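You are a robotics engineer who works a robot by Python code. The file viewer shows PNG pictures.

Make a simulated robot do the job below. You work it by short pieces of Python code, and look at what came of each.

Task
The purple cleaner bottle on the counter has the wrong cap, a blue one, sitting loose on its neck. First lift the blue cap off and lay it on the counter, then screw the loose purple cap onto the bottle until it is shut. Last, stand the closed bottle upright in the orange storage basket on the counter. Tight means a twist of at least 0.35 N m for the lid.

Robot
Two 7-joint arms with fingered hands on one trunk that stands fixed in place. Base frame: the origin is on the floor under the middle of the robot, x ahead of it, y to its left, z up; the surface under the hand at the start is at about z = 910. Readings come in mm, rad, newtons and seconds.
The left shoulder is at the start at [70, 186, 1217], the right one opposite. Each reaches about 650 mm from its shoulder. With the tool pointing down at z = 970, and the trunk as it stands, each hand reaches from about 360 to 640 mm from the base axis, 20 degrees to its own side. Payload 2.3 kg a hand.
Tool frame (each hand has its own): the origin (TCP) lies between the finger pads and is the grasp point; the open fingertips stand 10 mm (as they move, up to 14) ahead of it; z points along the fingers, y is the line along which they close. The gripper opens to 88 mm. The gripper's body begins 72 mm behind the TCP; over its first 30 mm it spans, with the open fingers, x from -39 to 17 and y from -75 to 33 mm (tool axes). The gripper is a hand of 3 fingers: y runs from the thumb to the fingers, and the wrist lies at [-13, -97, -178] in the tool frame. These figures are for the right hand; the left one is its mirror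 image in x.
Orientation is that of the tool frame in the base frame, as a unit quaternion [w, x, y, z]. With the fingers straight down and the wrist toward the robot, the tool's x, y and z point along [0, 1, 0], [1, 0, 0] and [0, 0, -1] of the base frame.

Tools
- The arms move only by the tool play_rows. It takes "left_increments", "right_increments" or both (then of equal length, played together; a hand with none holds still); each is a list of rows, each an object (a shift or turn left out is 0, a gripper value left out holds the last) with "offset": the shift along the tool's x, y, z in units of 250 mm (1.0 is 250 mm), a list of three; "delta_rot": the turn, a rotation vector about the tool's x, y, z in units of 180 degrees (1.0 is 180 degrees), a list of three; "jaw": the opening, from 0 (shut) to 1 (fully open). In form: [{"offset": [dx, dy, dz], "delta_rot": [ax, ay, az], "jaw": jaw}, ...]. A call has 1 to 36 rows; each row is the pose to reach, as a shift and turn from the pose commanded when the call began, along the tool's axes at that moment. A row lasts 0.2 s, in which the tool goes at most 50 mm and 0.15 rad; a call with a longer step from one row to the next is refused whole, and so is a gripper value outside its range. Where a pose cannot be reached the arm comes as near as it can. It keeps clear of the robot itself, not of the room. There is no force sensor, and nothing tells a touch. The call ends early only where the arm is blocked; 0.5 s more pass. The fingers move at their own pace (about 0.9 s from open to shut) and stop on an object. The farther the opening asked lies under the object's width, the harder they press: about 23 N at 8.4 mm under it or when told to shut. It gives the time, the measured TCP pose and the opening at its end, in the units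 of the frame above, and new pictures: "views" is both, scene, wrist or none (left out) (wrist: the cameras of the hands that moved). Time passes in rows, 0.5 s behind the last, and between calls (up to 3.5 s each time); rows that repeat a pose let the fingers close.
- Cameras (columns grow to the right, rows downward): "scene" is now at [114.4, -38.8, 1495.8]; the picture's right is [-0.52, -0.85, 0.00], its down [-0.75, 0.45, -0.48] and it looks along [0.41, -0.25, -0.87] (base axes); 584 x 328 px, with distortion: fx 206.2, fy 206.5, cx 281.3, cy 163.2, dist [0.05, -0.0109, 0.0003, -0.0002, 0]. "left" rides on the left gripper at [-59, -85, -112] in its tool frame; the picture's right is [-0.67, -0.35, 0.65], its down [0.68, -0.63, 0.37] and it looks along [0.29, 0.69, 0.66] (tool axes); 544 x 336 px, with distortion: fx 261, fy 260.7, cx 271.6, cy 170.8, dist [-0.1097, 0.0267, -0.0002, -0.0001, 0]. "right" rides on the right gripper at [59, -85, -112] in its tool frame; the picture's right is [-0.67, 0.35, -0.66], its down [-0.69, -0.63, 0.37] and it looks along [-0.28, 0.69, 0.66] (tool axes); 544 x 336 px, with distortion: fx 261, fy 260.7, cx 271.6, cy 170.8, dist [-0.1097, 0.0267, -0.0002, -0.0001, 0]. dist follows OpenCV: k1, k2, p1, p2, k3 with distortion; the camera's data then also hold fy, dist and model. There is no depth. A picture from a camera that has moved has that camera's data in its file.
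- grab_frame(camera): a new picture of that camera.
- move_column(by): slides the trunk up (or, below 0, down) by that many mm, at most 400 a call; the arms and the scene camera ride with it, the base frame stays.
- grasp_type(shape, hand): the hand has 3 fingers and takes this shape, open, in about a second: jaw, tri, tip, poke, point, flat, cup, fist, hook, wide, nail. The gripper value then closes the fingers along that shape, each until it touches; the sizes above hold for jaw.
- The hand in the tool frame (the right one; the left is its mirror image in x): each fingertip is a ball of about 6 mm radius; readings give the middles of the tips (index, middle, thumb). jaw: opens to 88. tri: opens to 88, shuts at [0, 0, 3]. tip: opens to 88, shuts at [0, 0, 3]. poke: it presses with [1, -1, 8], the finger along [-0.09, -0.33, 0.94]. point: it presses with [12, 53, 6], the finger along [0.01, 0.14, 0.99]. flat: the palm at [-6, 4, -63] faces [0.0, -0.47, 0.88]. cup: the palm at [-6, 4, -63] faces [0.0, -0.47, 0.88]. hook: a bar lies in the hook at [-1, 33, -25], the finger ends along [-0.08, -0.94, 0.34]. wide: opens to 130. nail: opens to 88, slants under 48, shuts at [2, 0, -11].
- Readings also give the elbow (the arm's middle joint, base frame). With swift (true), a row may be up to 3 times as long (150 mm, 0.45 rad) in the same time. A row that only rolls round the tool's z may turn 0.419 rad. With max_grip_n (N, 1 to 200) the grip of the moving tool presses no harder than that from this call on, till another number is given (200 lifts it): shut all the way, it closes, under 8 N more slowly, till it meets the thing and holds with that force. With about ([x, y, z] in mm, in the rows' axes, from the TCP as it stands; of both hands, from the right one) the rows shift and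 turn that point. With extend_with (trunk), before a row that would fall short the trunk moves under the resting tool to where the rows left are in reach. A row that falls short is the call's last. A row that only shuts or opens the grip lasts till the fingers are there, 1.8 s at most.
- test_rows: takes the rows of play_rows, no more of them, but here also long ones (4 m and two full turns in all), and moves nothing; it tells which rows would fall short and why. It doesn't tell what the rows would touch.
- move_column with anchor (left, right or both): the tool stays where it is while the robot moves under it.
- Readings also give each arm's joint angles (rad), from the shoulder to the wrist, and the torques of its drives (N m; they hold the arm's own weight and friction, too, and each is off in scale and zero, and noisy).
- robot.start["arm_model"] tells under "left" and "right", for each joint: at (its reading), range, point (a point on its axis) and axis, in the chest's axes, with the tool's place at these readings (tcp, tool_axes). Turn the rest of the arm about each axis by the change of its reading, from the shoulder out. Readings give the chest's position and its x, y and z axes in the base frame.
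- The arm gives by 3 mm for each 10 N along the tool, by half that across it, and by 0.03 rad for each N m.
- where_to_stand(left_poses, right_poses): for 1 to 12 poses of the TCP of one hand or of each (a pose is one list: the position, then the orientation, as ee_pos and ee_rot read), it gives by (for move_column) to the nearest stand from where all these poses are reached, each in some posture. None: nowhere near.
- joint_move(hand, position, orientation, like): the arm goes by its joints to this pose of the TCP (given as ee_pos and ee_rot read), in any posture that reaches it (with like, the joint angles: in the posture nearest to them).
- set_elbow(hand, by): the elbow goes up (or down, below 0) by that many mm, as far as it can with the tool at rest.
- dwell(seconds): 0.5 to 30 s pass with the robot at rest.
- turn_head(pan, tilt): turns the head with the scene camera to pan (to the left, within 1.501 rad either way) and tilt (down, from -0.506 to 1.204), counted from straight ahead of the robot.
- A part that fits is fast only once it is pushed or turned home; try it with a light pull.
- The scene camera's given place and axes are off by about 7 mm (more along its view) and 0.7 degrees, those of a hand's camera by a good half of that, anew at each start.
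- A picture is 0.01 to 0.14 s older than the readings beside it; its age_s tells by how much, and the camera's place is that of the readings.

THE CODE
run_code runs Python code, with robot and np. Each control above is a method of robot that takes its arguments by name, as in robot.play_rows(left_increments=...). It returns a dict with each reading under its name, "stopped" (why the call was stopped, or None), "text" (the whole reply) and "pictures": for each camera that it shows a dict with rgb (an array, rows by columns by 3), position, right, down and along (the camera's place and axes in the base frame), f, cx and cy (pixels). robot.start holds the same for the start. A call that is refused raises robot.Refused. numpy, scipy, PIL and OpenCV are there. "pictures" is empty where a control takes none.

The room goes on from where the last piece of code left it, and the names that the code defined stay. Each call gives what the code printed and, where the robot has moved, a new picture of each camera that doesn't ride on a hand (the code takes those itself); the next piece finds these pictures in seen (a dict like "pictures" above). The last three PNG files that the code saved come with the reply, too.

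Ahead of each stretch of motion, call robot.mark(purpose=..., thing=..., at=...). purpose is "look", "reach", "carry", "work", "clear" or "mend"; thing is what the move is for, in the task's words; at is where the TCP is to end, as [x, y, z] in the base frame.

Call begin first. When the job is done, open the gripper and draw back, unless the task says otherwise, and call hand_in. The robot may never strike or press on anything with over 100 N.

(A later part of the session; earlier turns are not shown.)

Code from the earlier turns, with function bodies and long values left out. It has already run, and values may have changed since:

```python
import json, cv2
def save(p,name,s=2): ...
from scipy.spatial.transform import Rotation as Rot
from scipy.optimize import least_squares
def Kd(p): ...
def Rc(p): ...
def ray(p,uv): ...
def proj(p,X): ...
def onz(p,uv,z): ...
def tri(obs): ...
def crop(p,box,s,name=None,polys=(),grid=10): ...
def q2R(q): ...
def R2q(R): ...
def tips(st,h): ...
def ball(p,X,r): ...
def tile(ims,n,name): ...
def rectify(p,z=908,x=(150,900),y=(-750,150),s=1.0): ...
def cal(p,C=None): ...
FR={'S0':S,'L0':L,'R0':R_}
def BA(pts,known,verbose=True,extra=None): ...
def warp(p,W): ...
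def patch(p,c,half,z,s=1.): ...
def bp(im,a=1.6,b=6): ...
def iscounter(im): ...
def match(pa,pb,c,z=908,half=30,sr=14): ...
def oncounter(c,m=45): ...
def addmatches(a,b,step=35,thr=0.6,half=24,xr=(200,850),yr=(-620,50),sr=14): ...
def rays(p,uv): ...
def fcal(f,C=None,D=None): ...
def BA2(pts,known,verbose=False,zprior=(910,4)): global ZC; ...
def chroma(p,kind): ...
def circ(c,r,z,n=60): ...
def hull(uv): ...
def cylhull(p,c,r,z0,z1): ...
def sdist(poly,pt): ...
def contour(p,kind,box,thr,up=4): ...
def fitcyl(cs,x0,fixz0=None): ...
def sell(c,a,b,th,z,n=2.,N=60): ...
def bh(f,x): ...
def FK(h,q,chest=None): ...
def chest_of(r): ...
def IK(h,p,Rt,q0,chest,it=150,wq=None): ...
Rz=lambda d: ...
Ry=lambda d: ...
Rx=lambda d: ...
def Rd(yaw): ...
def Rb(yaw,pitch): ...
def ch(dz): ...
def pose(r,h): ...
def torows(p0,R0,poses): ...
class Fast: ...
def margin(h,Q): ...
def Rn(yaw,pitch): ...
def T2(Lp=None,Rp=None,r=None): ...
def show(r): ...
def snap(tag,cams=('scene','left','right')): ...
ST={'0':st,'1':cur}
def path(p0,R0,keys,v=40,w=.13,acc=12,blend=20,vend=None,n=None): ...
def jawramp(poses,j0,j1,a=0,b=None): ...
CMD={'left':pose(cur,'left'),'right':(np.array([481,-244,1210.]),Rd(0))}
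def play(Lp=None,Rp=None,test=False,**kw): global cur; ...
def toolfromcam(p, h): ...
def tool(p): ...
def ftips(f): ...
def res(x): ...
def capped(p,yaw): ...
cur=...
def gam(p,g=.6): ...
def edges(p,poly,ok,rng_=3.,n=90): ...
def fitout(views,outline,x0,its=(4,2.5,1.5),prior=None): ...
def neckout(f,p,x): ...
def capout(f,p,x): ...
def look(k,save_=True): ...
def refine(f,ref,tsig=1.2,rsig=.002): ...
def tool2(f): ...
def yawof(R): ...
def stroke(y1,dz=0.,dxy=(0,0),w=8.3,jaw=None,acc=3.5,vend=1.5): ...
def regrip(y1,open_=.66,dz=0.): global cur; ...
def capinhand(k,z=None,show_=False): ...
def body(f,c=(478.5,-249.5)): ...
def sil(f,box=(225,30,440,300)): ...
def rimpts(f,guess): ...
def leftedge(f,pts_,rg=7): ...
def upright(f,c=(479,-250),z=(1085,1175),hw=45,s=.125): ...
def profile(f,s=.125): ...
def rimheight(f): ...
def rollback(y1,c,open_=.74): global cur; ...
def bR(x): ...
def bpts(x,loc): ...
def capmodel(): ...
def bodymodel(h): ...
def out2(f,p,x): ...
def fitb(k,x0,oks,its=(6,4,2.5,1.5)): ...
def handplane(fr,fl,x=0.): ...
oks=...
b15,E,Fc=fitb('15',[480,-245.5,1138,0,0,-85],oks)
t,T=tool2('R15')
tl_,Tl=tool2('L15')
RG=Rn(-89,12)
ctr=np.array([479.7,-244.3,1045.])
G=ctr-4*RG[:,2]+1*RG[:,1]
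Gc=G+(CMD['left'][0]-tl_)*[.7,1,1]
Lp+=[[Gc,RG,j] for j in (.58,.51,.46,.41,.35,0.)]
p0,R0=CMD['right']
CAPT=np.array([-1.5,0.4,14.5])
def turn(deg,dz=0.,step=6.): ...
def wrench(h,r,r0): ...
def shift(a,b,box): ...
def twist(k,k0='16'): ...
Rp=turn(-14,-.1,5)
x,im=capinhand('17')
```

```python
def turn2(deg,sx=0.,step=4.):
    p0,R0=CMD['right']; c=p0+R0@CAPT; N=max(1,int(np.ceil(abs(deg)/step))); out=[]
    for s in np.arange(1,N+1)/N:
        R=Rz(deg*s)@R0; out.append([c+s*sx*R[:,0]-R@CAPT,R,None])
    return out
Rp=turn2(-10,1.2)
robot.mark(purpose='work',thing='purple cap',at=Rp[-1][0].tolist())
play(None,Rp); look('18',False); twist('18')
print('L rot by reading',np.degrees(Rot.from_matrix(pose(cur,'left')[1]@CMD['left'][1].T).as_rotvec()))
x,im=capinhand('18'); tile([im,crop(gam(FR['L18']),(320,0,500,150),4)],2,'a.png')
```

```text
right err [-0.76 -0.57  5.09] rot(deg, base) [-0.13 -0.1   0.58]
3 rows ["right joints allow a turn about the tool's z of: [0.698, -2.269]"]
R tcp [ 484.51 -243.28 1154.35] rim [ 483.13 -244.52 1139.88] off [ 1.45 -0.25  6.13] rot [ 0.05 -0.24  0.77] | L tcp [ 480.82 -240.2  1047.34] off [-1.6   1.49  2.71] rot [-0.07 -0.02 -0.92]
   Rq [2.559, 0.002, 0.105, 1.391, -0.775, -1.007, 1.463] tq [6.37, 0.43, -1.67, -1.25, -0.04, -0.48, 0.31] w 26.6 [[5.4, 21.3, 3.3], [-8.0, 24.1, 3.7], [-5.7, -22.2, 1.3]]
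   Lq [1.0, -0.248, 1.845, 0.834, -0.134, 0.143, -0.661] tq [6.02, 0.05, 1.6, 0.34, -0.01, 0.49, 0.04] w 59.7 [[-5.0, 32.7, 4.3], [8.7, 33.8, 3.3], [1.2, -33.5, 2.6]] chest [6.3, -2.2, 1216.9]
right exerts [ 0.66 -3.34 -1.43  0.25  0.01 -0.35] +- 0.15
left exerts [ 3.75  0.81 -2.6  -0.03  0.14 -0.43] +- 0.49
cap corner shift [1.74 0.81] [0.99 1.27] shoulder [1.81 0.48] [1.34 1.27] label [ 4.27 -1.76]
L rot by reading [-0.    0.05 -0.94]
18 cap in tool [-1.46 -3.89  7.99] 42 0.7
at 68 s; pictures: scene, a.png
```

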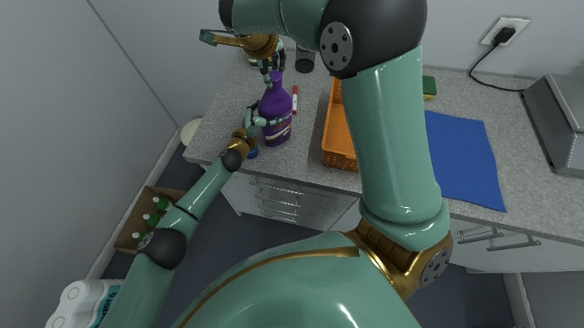

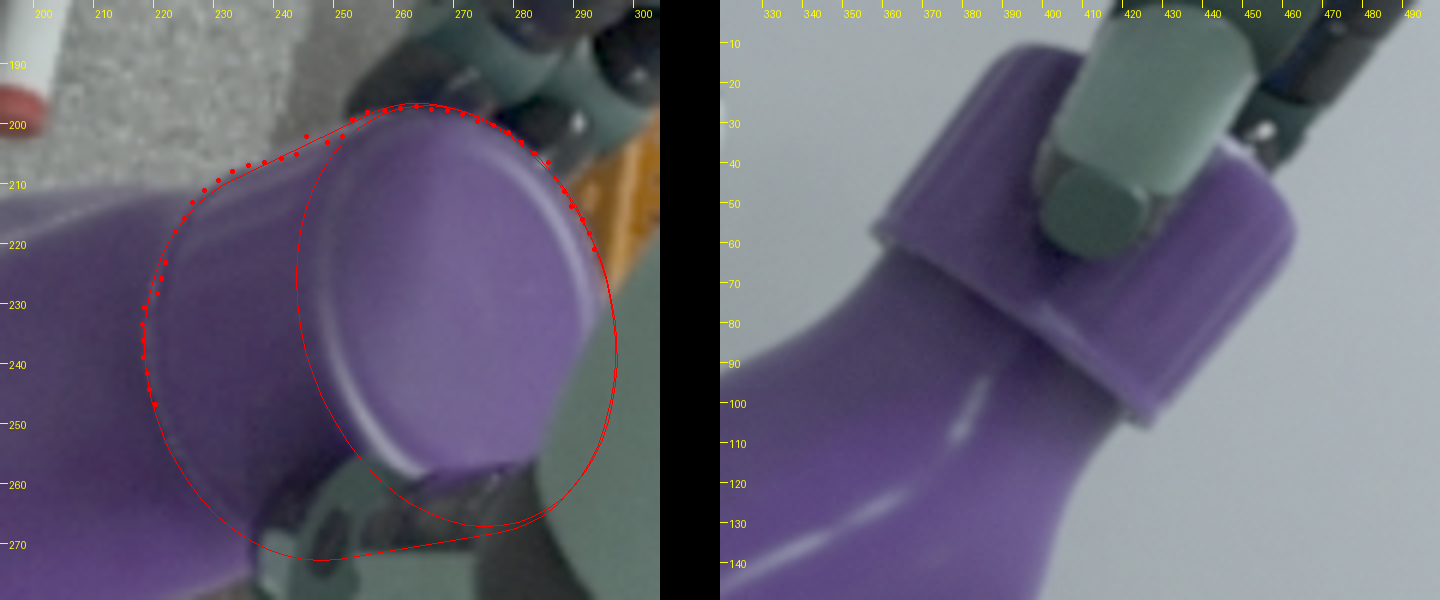

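```python
Rp=turn2(-9,.8)
robot.mark(purpose='work',thing='purple cap',at=Rp[-1][0].tolist())
play(None,Rp); look('19',False); twist('19')
print('L rot by reading',np.degrees(Rot.from_matrix(pose(cur,'left')[1]@CMD['left'][1].T).as_rotvec()))
x,im=capinhand('19'); tile([im,crop(gam(FR['L19']),(320,0,500,150),4)],2,'a.png')
```

```text
right err [-0.28 -0.03  4.41] rot(deg, base) [0.18 0.09 1.2 ]
3 rows ["right joints allow a turn about the tool's z of: [0.524, -2.443]"]
R tcp [ 484.43 -241.45 1153.78] rim [ 482.82 -242.4  1139.32] off [0.45 1.53 5.59] rot [ 0.28 -0.01  1.15] | L tcp [ 480.37 -240.95 1045.55] off [-2.05  0.74  0.93] rot [ 0.05 -0.03 -1.13]
   Rq [2.494, -0.038, 0.084, 1.271, -0.71, -1.129, 1.531] tq [7.27, 0.37, -1.39, -1.96, 0.02, -0.37, 0.41] w 26.5 [[5.4, 21.3, 3.3], [-8.0, 24.1, 3.7], [-5.7, -22.2, 1.3]]
   Lq [1.005, -0.246, 1.838, 0.831, -0.127, 0.138, -0.658] tq [5.89, 0.11, 1.52, 0.7, -0.04, 0.58, 0.01] w 59.3 [[-5.0, 32.7, 4.3], [8.7, 33.8, 3.3], [1.2, -33.5, 2.6]] chest [6.2, -2.4, 1216.9]
right exerts [ 0.64 -2.1   0.97  0.32  0.03 -0.45] +- 0.15
left exerts [ 2.13  1.53 -2.26  0.03  0.1  -0.13] +- 0.49
cap corner shift [ 0.46 -0.04] [ 0.15 -0.06] shoulder [ 0.44 -0.14] [ 0.45 -0.24] label [ 4.86 -1.63]
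L rot by reading [ 0.06  0.11 -0.99]
19 cap in tool [-3.15 -0.34 13.28] 43 0.8
at 68 s; pictures: scene, a.png
```

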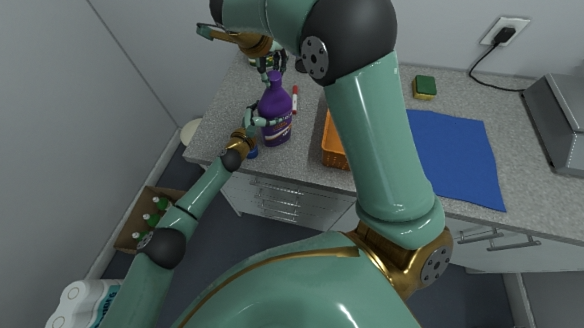

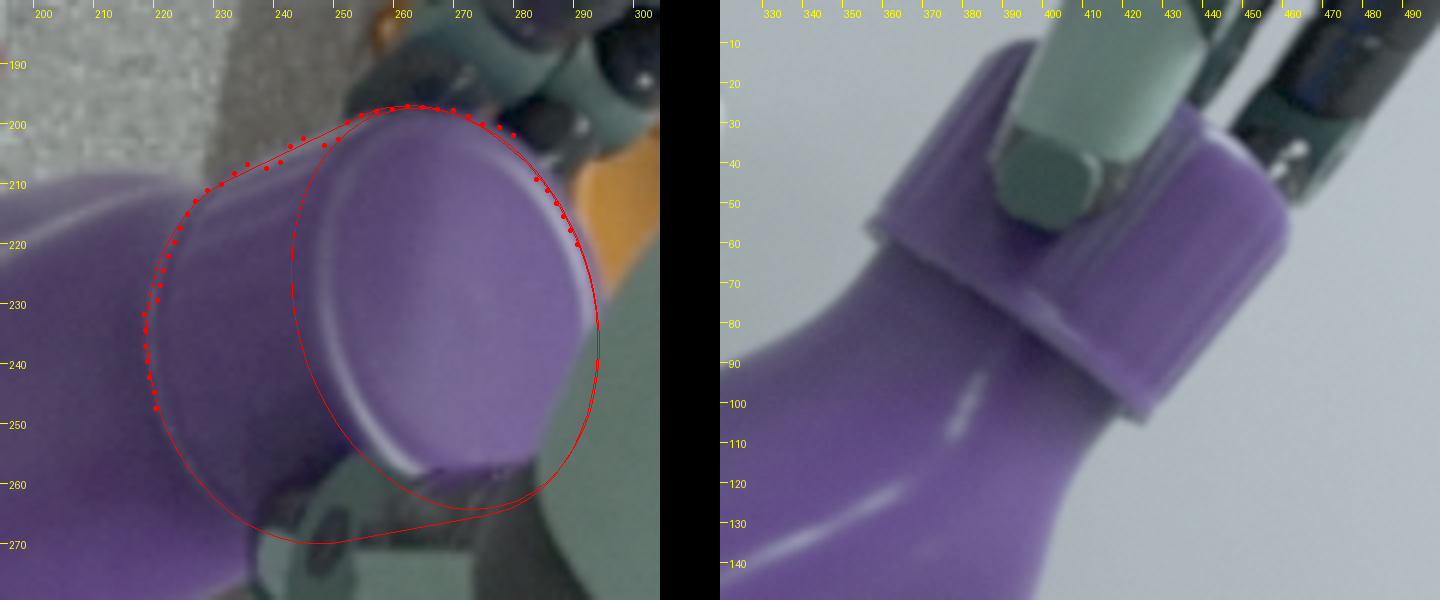

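```python
def rimz(k,ks,ok,x0):
    f='L'+k; p=cal(FR[f]); t,T=tool(FR[f])
    zs=[tool(FR['L'+j])[0][2] for j in ks]+[ST[j]['left_ee_pos'][2]+.5 for j in ks]
    p['position']=p['position']+[0,0,np.mean(zs)-t[2]]; pg=gam(p)
    def out(x): return hull(proj(p,np.vstack([circ(x[:2],19.3,x[2]),circ(x[:2],19.3,x[2]+1.2),circ(x[:2],18.9,x[2]+21.8),circ(x[:2],17.7,x[2]+23.3)])))
    x=np.array(x0,float)
    for rg in (6,4,2.5,2):
        E=edges(pg,out(x),ok,rg,n=160)
        def res(x): return sdist(out(x),E)
        s=least_squares(res,x,jac=lambda x:np.array([(res(x+e*.1)-res(x-e*.1))/.2 for e in np.eye(3)]).T,loss='soft_l1',f_scale=.3); x=s.x
    print(f,x,len(E),np.sqrt((s.fun**2).mean()).round(2),'hand z',np.round(np.mean(zs),2),np.round(np.std(zs),2))
    return crop(pg,(340,0,480,120),4,None,[out(x)]+[[e] for e in E])
A_=['6','7','8','9','10']; B_=['16','17','18','19']
okA=lambda u,v:(u>425 and v<44) or (u>427 and v>84) or (u<362 and 32<v<45)
okB=lambda u,v:(u<395 and v<54) or (u>428 and v>48)
ims=[rimz('8',A_,okA,[479,-250,1141.3]),rimz('9',A_,okA,[479,-250,1139.7]),rimz('10',A_,okA,[480,-251,1139.7]),rimz('16',B_,okB,[480.5,-244.5,1138.5]),rimz('18',B_,okB,[480.5,-244.5,1138.5]),rimz('19',B_,okB,[480.5,-244.5,1138.5])]
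tile(ims,3,'a.png')
```

```text
L8 [ 478.39 -248.98 1140.89] 40 0.6 hand z 1044.24 0.59
L9 [ 478.3  -249.52 1139.28] 37 0.58 hand z 1044.24 0.59
L10 [ 480.59 -249.84 1139.58] 40 0.49 hand z 1044.24 0.59
L16 [ 479.96 -243.21 1137.96] 68 0.23 hand z 1046.08 0.6
L18 [ 478.83 -243.96 1137.76] 68 0.31 hand z 1046.08 0.6
L19 [ 478.91 -244.23 1137.76] 68 0.3 hand z 1046.08 0.6
at 68 s; pictures: a.png
```

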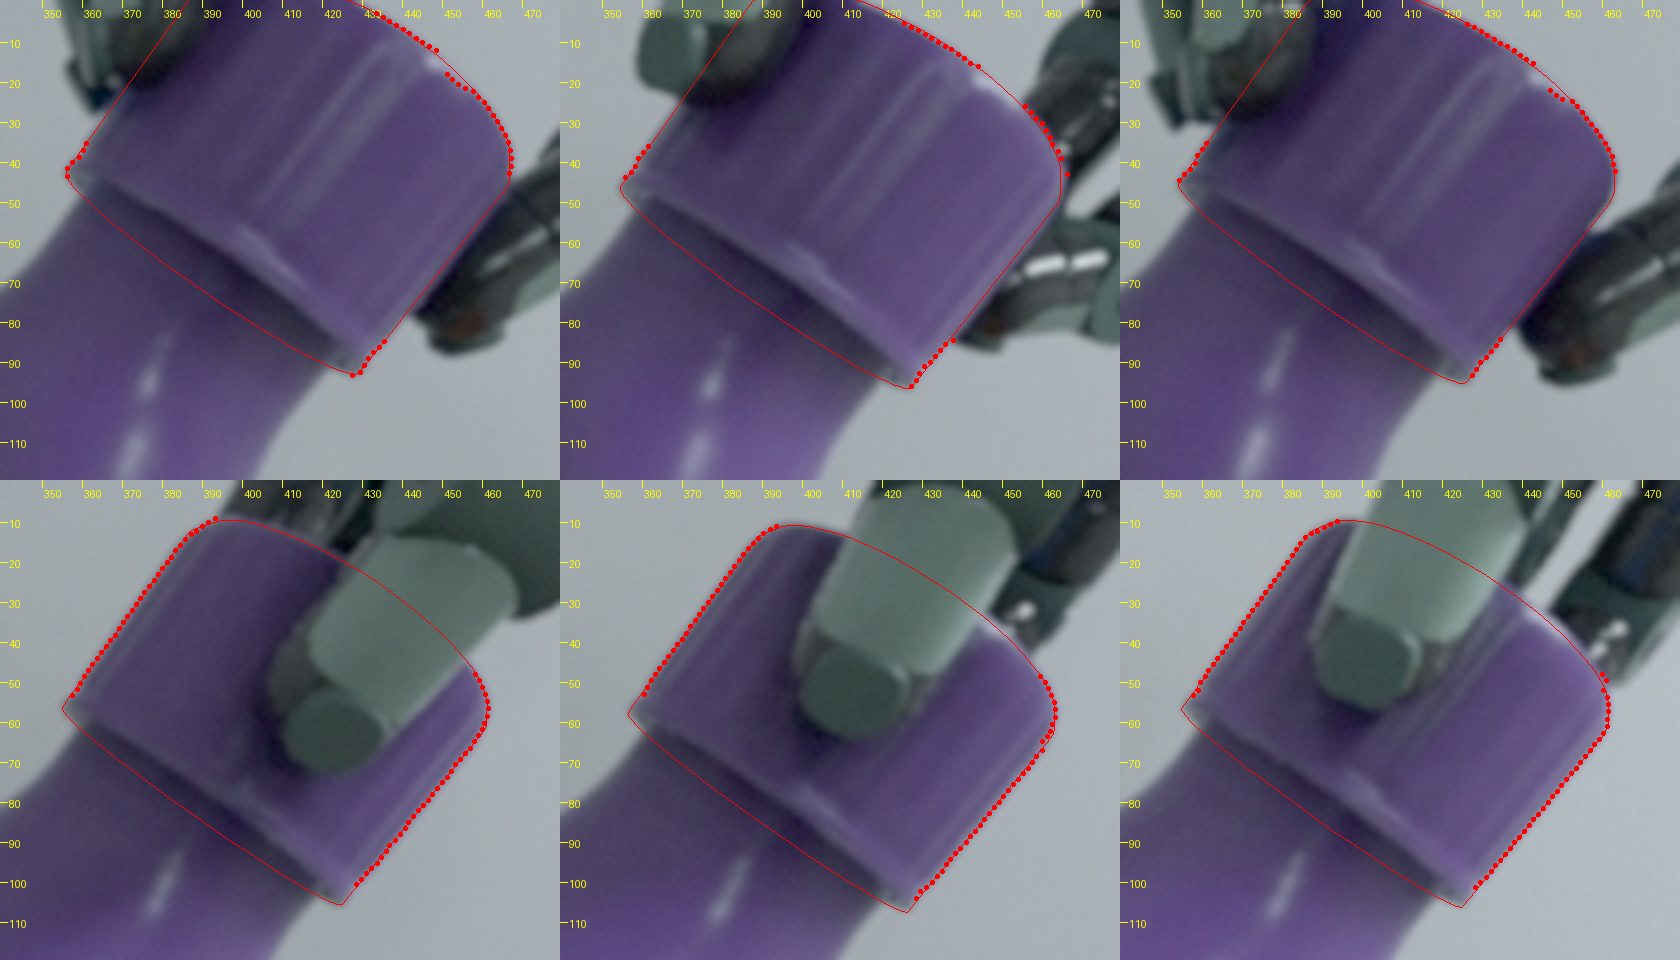

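```python
S0=fcal('S0');R0_=fcal('R0');S6=fcal('S6')
print('sticker',tri([(S0,(357,134.7)),(R0_,(187.4,275.3))]),'floor corner',tri([(S0,(332.3,102.7)),(R0_,(234.5,216.3))]))
print('rim',tri([(S0,(333.6,72.7)),(R0_,(271.5,191.8))]),tri([(S0,(320.5,148.3)),(R0_,(96,195.5))]))
rim=np.array([onz(S0,uv,1025.5) for uv in [(333.6,72.7),(390.8,79),(391.5,161.5),(320.5,148.3)]]); print(rim,rim.mean(0))
Rp=turn2(12,-1.2)
pL,RL=CMD['left']; GB=pL-170*RL[:,2]
Lp=[[pL,RL,None]]*3+[[pL,RL,j] for j in (.44,.56,.68)]
back=path(pL,RL,[(GB,RL)],v=35,acc=9)
for w in back: w[2]=.68
Lp+=back
if play(Lp,Rp,test=True):
    robot.mark(purpose='clear',thing='purple cleaner bottle',at=GB.tolist())
    play(Lp,Rp); look('20',False)
    x,im=capinhand('20'); tile([im,crop(gam(FR['L20']),(250,60,544,336),2)],2,'a.png')
```

```text
sticker (array([ 341.48, -484.74,  914.42]), [0.5, 0.5]) floor corner (array([ 501.8 , -504.57,  917.09]), [0.2, 0.2])
rim (array([ 533.42, -506.18, 1024.16]), [0.4, 0.4]) (array([ 314.75, -288.31, 1026.23]), [0.0, 0.0])
[[ 531.73 -504.59 1025.5 ]
 [ 407.84 -637.22 1025.5 ]
 [ 188.05 -415.76 1025.5 ]
 [ 315.1  -288.69 1025.5 ]] [ 360.68 -461.57 1025.5 ]
16 rows: every row is in reach
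left err [-0.31  1.13 -0.07] rot(deg, base) [-0.07  0.12  0.05]
right err [-0.04 -0.37  3.28] rot(deg, base) [ 0.12 -0.03 -0.28]
16 rows ["left joints allow a turn about the tool's z of: [1.222, -0.698]", "right joints allow a turn about the tool's z of: [0.698, -2.094]"]
R tcp [ 481.65 -242.83 1152.83] rim [ 480.28 -244.07 1138.36] off [-1.09  0.49  4.6 ] rot [ 0.24 -0.11 -0.32] | L tcp [ 478.6   -74.06 1081.22] off [-0.91  1.37  1.25] rot [ 0.04 -0.13 -0.13]
   Rq [2.571, 0.01, 0.094, 1.414, -0.773, -0.972, 1.431] tq [7.88, -0.01, 0.27, -2.18, -0.2, 0.17, 0.02] w 27.4 [[4.7, 22.1, 2.7], [-8.7, 22.9, 2.7], [-1.4, -22.0, 2.4]]
   Lq [1.117, 0.517, 1.712, 1.639, 0.065, 0.232, -0.569] tq [6.33, -0.51, 3.1, 1.13, -0.17, -0.31, 0.0] w 89.1 [[-5.2, 50.2, 2.3], [9.6, 50.4, 2.9], [-0.7, -50.5, 0.3]] chest [7.2, -1.0, 1217.5]
20 cap in tool [-0.82 -3.98  7.96] 42 0.7
at 74 s; pictures: scene, a.png
```

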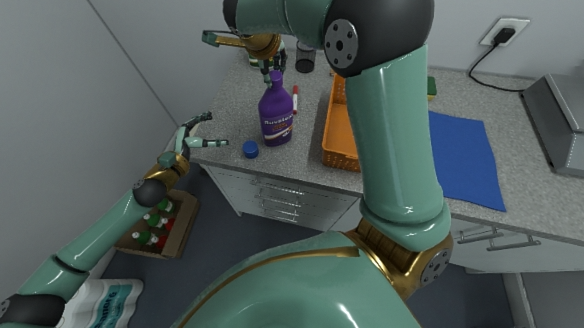

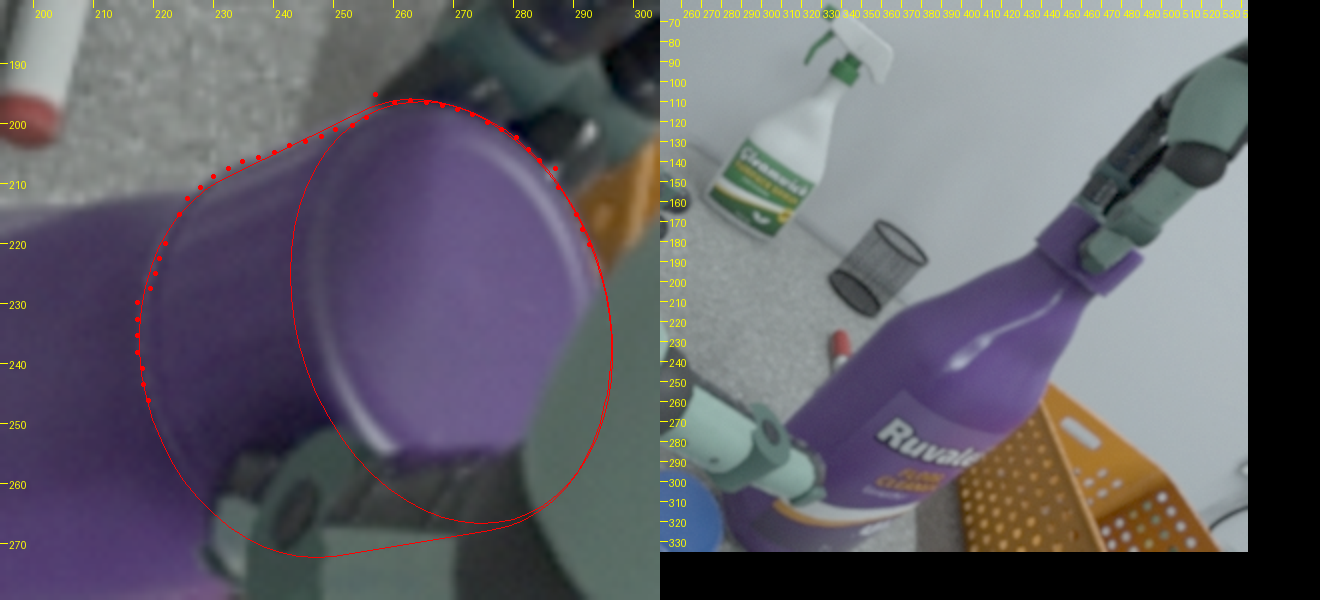

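```python
CAPT=np.array([-3.,0.4,14.5])
p0,R0=CMD['right']; R1=Rz(45)@R0; z0=p0[2]
end=np.r_[np.array([361.,-460.5])-(R1@CAPT)[:2],z0+5.]
keys=[(p0+[0,0,45],Rz(4)@R0),((468,-262,z0+146),Rz(34)@R0),(np.r_[end[:2],z0+146],R1),(end,R1)]
Rp=path(p0,R0,keys,v=32,w=.12,acc=6,blend=38,vend=2)
for w in Rp:
    b=w[0]+[0,0,911-z0]; print(b.round(),round((b[0]+b[1]-27)/1.414),end=' | ')
print()
if play(None,Rp,test=True):
    robot.mark(purpose='carry',thing='purple cleaner bottle',at=end.tolist())
    play(None,Rp); look('21',False)
    x,im=capinhand('21'); save(gam(FR['R21'],.8),'a.png'); crop(gam(FR['S21'],.8),(290,40,420,190),6,'b.png')
```

```text
[ 483. -243.  917.] 150 | [ 483. -243.  928.] 150 | [ 482. -244.  943.] 150 | [ 481. -245.  962.] 147 | [ 479. -248.  984.] 144 | [ 475. -253. 1006.] 139 | [ 472. -257. 1028.] 133 | [ 467. -265. 1046.] 123 | [ 457. -283. 1055.] 104 | [ 443. -308. 1057.] 76 | [ 428. -335. 1057.] 47 | [ 413. -362. 1057.] 17 | [ 399. -389. 1057.] -12 | [ 384. -416. 1057.] -42 | [ 371. -440. 1053.] -68 | [ 364. -453. 1040.] -82 | [ 361. -457. 1020.] -87 | [ 361. -457.  997.] -87 | [ 361. -457.  977.] -87 | [ 361. -457.  960.] -87 | [ 361. -457.  946.] -87 | [ 361. -457.  934.] -87 | [ 361. -457.  925.] -87 | [ 361. -457.  919.] -87 | [ 361. -457.  916.] -87 | 
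25 rows: every row is in reach
right err [-1.34 -0.78  3.18] rot(deg, base) [-0.09 -0.24 -0.03]
25 rows ["right joints allow a turn about the tool's z of: [2.443, -1.047]"]
R tcp [ 358.87 -457.32 1156.13] rim [ 358.55 -460.71 1141.72] off [-2.47 -0.2   2.91] rot [-0.06 -0.14 -0.16] | L tcp [ 477.92  -76.54 1081.43] off [-1.59 -1.11  1.46] rot [ 0.03 -0.13 -0.17]
   Rq [2.845, 1.641, 0.902, 1.606, -1.754, -1.539, 0.122] tq [4.16, -7.81, 4.81, 0.25, -0.03, 0.56, 0.02] w 26.9 [[4.1, 22.3, 4.4], [-9.9, 22.7, 3.6], [0.9, -21.7, 2.2]]
   Lq [1.1, 0.522, 1.721, 1.632, 0.054, 0.218, -0.571] tq [6.8, -0.49, 2.88, 1.24, -0.07, -0.32, -0.01] w 89.1 [[-5.2, 50.2, 2.3], [9.6, 50.4, 2.9], [-0.7, -50.5, 0.3]] chest [5.3, -3.6, 1220.1]
21 cap in tool [-0.22 -1.84 11.15] 45 0.62
at 79 s; pictures: scene, a.png, b.png
```

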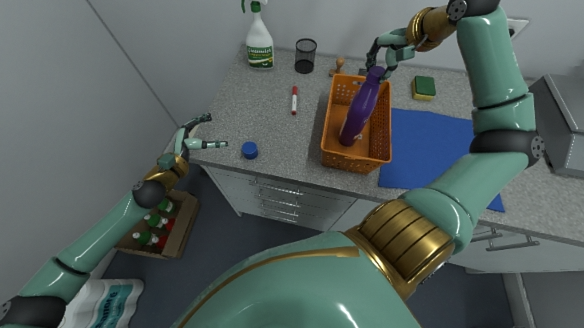

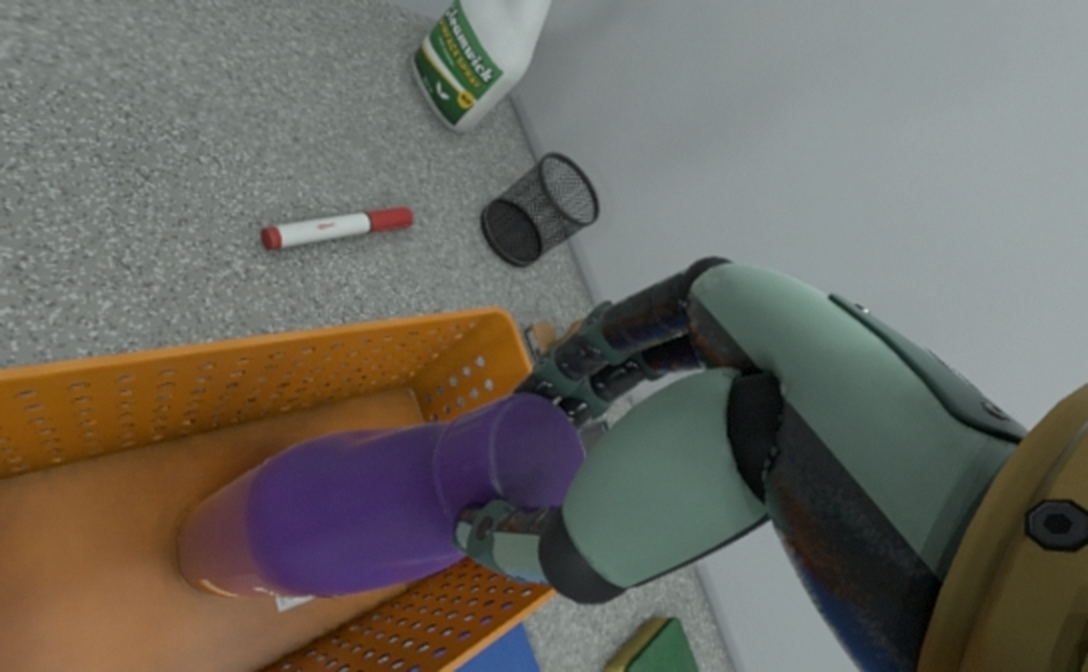

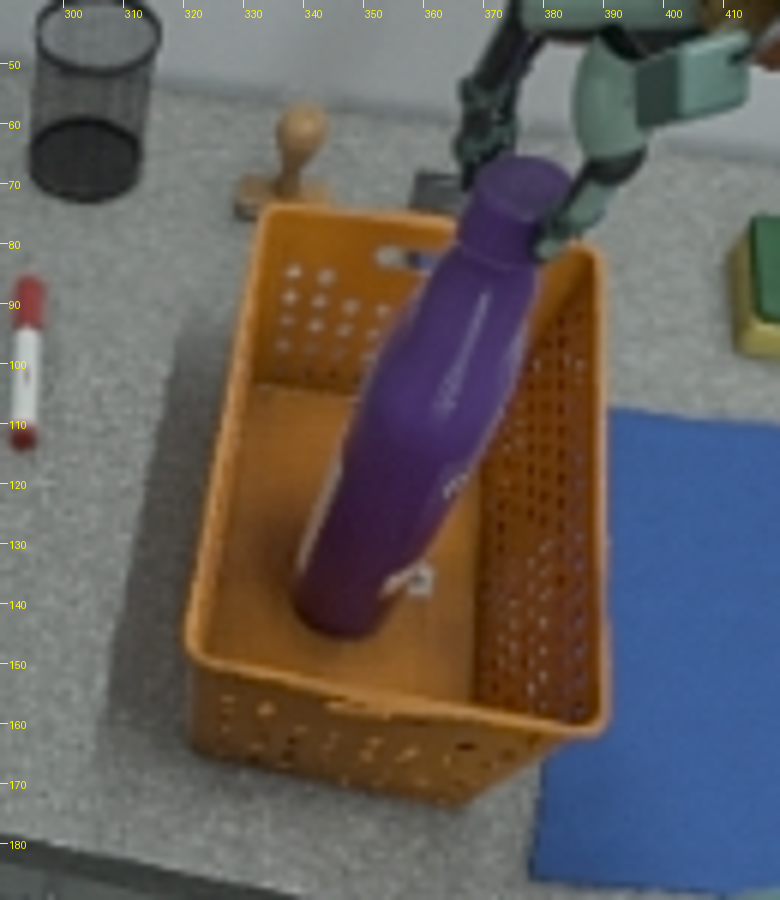

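```python
p0,R0=CMD['right']
Rp=[[p0+[0,0,-z],R0,None] for z in (1.3,2.4)]
robot.mark(purpose='carry',thing='purple cleaner bottle',at=(p0+[0,0,-2.4]).tolist())
play(None,Rp); look('22',False)
print(wrench('right',ST['22'],ST['21']))
for a,b in [('R1','R22'),('R15','R22'),('S6','S22')]: addmatches(a,b,step=30,half=20)
refine('R22',['R1','R15']);refine('S22',['S6'])
oks={'Rc':(lambda u,v:not(v>245 and u>218) and not(u>283 and v>222),.7),'Sc':(lambda u,v:v<71,.4),
     'Rb':(lambda u,v:(v>260 and u<205) or u<120,1),'Sb':(lambda u,v:v>106,.5)}
b22,E,Fc=fitb('22',[359,-460,1141,0,0,-47],oks)
tile([crop(Fc[c+'b'],b,s,None,[out2(f,Fc[c+'b'],b22) for f in (c+'c',c+'b')]+[[e] for f in (c+'c',c+'b') for e in E.get(f,[])]) for c,b,s in [('R',(75,170,300,336),3),('S',(325,55,400,155),6)]],2,'a.png')
```

```text
right err [-2.34  0.42  5.28] rot(deg, base) [-0.18 -0.32 -0.03]
2 rows ["right joints allow a turn about the tool's z of: [2.443, -1.047]"]
R tcp [ 360.85 -457.41 1155.78] rim [ 360.55 -460.81 1141.37] off [-0.48 -0.29  4.96] rot [-0.07 -0.17 -0.15] | L tcp [ 477.57  -76.3  1081.44] off [-1.94 -0.87  1.47] rot [ 0.04 -0.15 -0.16]
   Rq [2.84, 1.641, 0.897, 1.602, -1.754, -1.531, 0.122] tq [2.23, -6.23, 2.83, 0.08, 0.06, 0.25, 0.0] w 26.9 [[4.1, 22.3, 4.4], [-9.9, 22.7, 3.6], [0.9, -21.7, 2.2]]
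   Lq [1.103, 0.515, 1.719, 1.623, 0.056, 0.216, -0.571] tq [6.76, -0.51, 2.88, 1.2, -0.08, -0.33, -0.01] w 89.1 [[-5.2, 50.2, 2.3], [9.6, 50.4, 2.9], [-0.7, -50.5, 0.3]] chest [5.4, -2.2, 1220.3]
(array([ 2.02,  0.05, -6.82,  0.01,  0.01,  0.01]), np.float64(0.13513232095958952))
R1 R22 40 [ 1.13 -0.93] [0.15 0.18]
R15 R22 54 [-0.27 -0.07] [0.21 0.21]
S6 S22 71 [-0.24  0.18] [0.45 0.38]
R22 94 [-1.74 -0.29  0.36] [ 0.05 -0.01  0.04] rms 0.0645
S22 71 [ 0.39 -0.25 -0.03] [ 0.02  0.01 -0.02] rms 0.093
[ 359.43 -459.6  1141.42   -0.68    1.19  -72.7 ] {'Rc': (39, 0.43), 'Sc': (30, 0.22), 'Rb': (35, 0.62), 'Sb': (36, 0.35)}
base middle [ 354.74 -462.27  914.99]
at 80 s; pictures: scene, a.png
```

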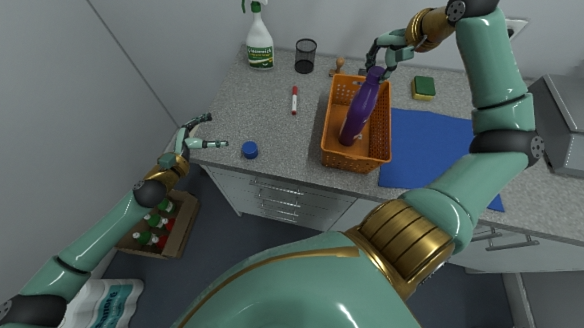

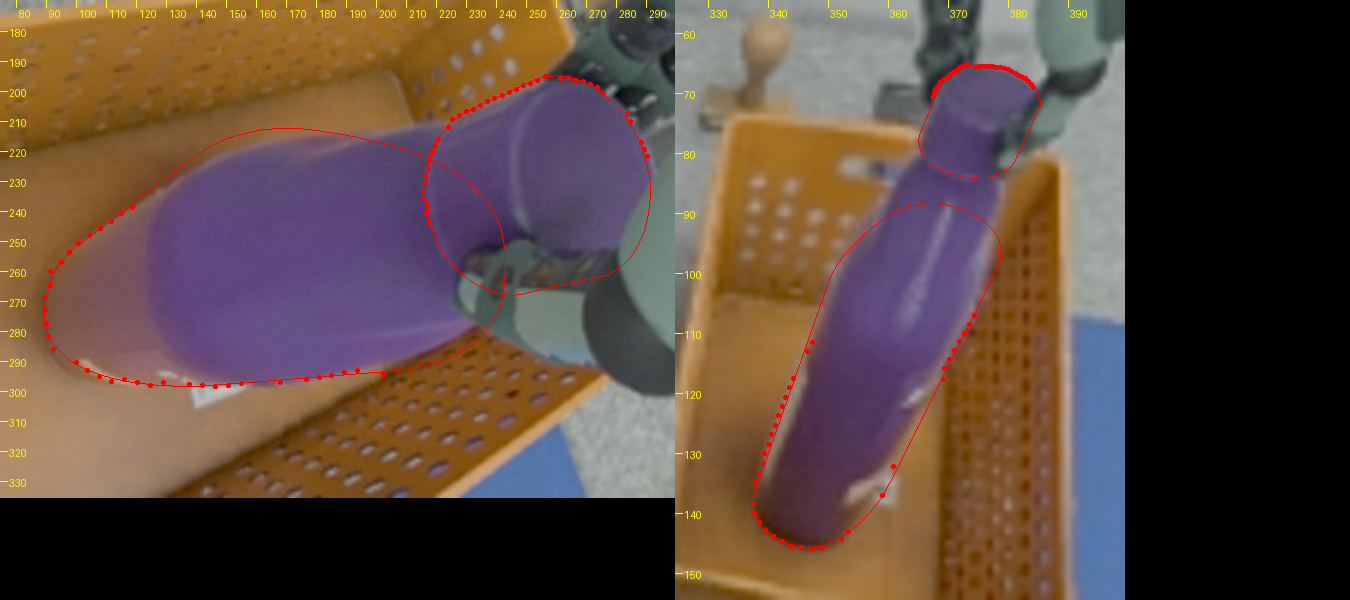

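```python
p0,R0=CMD['right']
endp=p0+[-35,10,115]
Rp=[[p0+[0,0,.5],R0,.5],[p0+[0,0,1],R0,.66],[p0+[0,0,1.5],R0,.8]]
up=jawramp(path(p0+[0,0,1.5],R0,[(p0+[0,0,55],R0),(endp,R0)],v=30,acc=9,blend=20),.8,1.,0,3)
Rp+=up
if play(None,Rp,test=True):
    robot.mark(purpose='clear',thing='purple cleaner bottle',at=endp.tolist())
    play(None,Rp); look('23',False)
    save(gam(FR['R23'],.8),'a.png'); save(gam(FR['L23'],.8),'b.png')
    tile([crop(gam(FR[f],.8),(175,0,450,200),3) for f in ('S1','S23')],2,'c.png')
```

```text
11 rows: every row is in reach
right err [-0.74 -1.08  1.68] rot(deg, base) [-0.07 -0.08 -0.03]
11 rows ["right joints allow a turn about the tool's z of: [2.269, -0.873]"]
R tcp [ 326.09 -448.55 1268.56] rim [ 325.72 -451.93 1254.14] off [-0.25 -1.43  2.74] rot [ 0.01  0.08 -0.06] | L tcp [ 478.33  -76.76 1081.25] off [-1.18 -1.33  1.28] rot [ 0.06 -0.11 -0.15]
   Rq [2.733, 1.381, 1.346, 1.365, -1.681, -1.874, 0.073] tq [2.86, -5.88, 2.45, 0.15, 0.0, 0.25, 0.0] w 82.3 [[4.9, 49.3, 1.5], [-9.4, 50.2, 3.1], [-0.3, -50.4, 0.4]]
   Lq [1.107, 0.517, 1.716, 1.627, 0.058, 0.218, -0.569] tq [6.37, -0.12, 3.2, 1.31, -0.14, -0.23, 0.0] w 89.1 [[-5.2, 50.2, 2.3], [9.6, 50.4, 2.9], [-0.7, -50.5, 0.3]] chest [5.4, -4.1, 1219.2]
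at 85 s; pictures: scene, a.png, b.png, c.png
```

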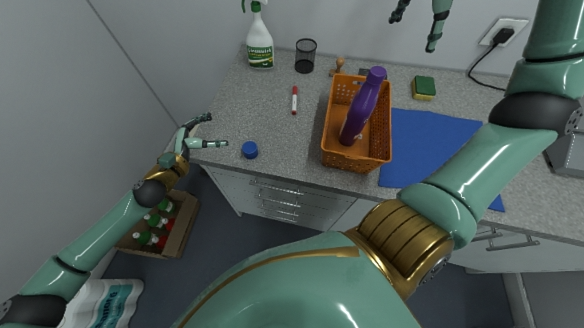

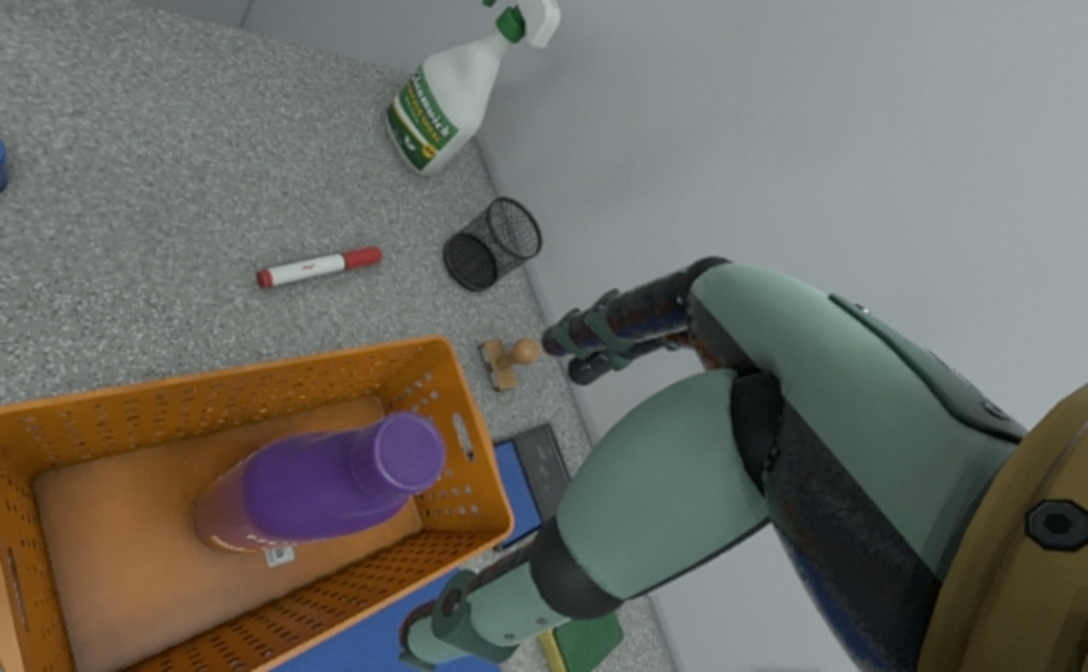

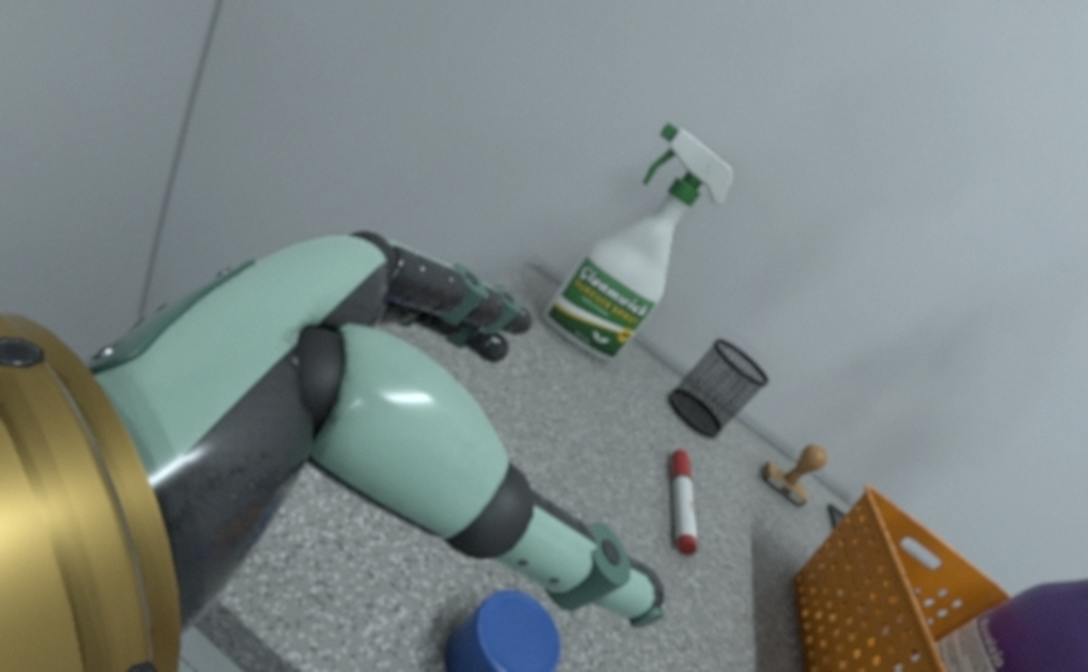

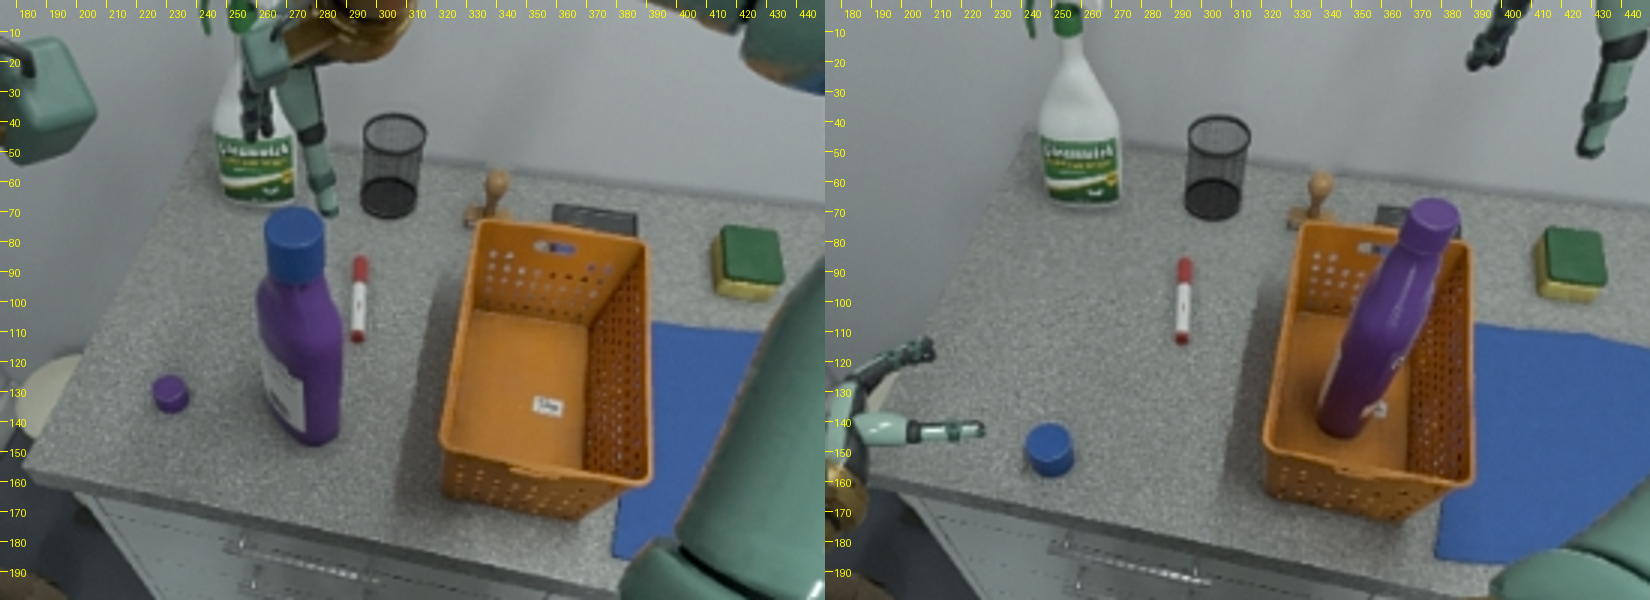

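Request:
hand_in()

```text
Handed in.
```

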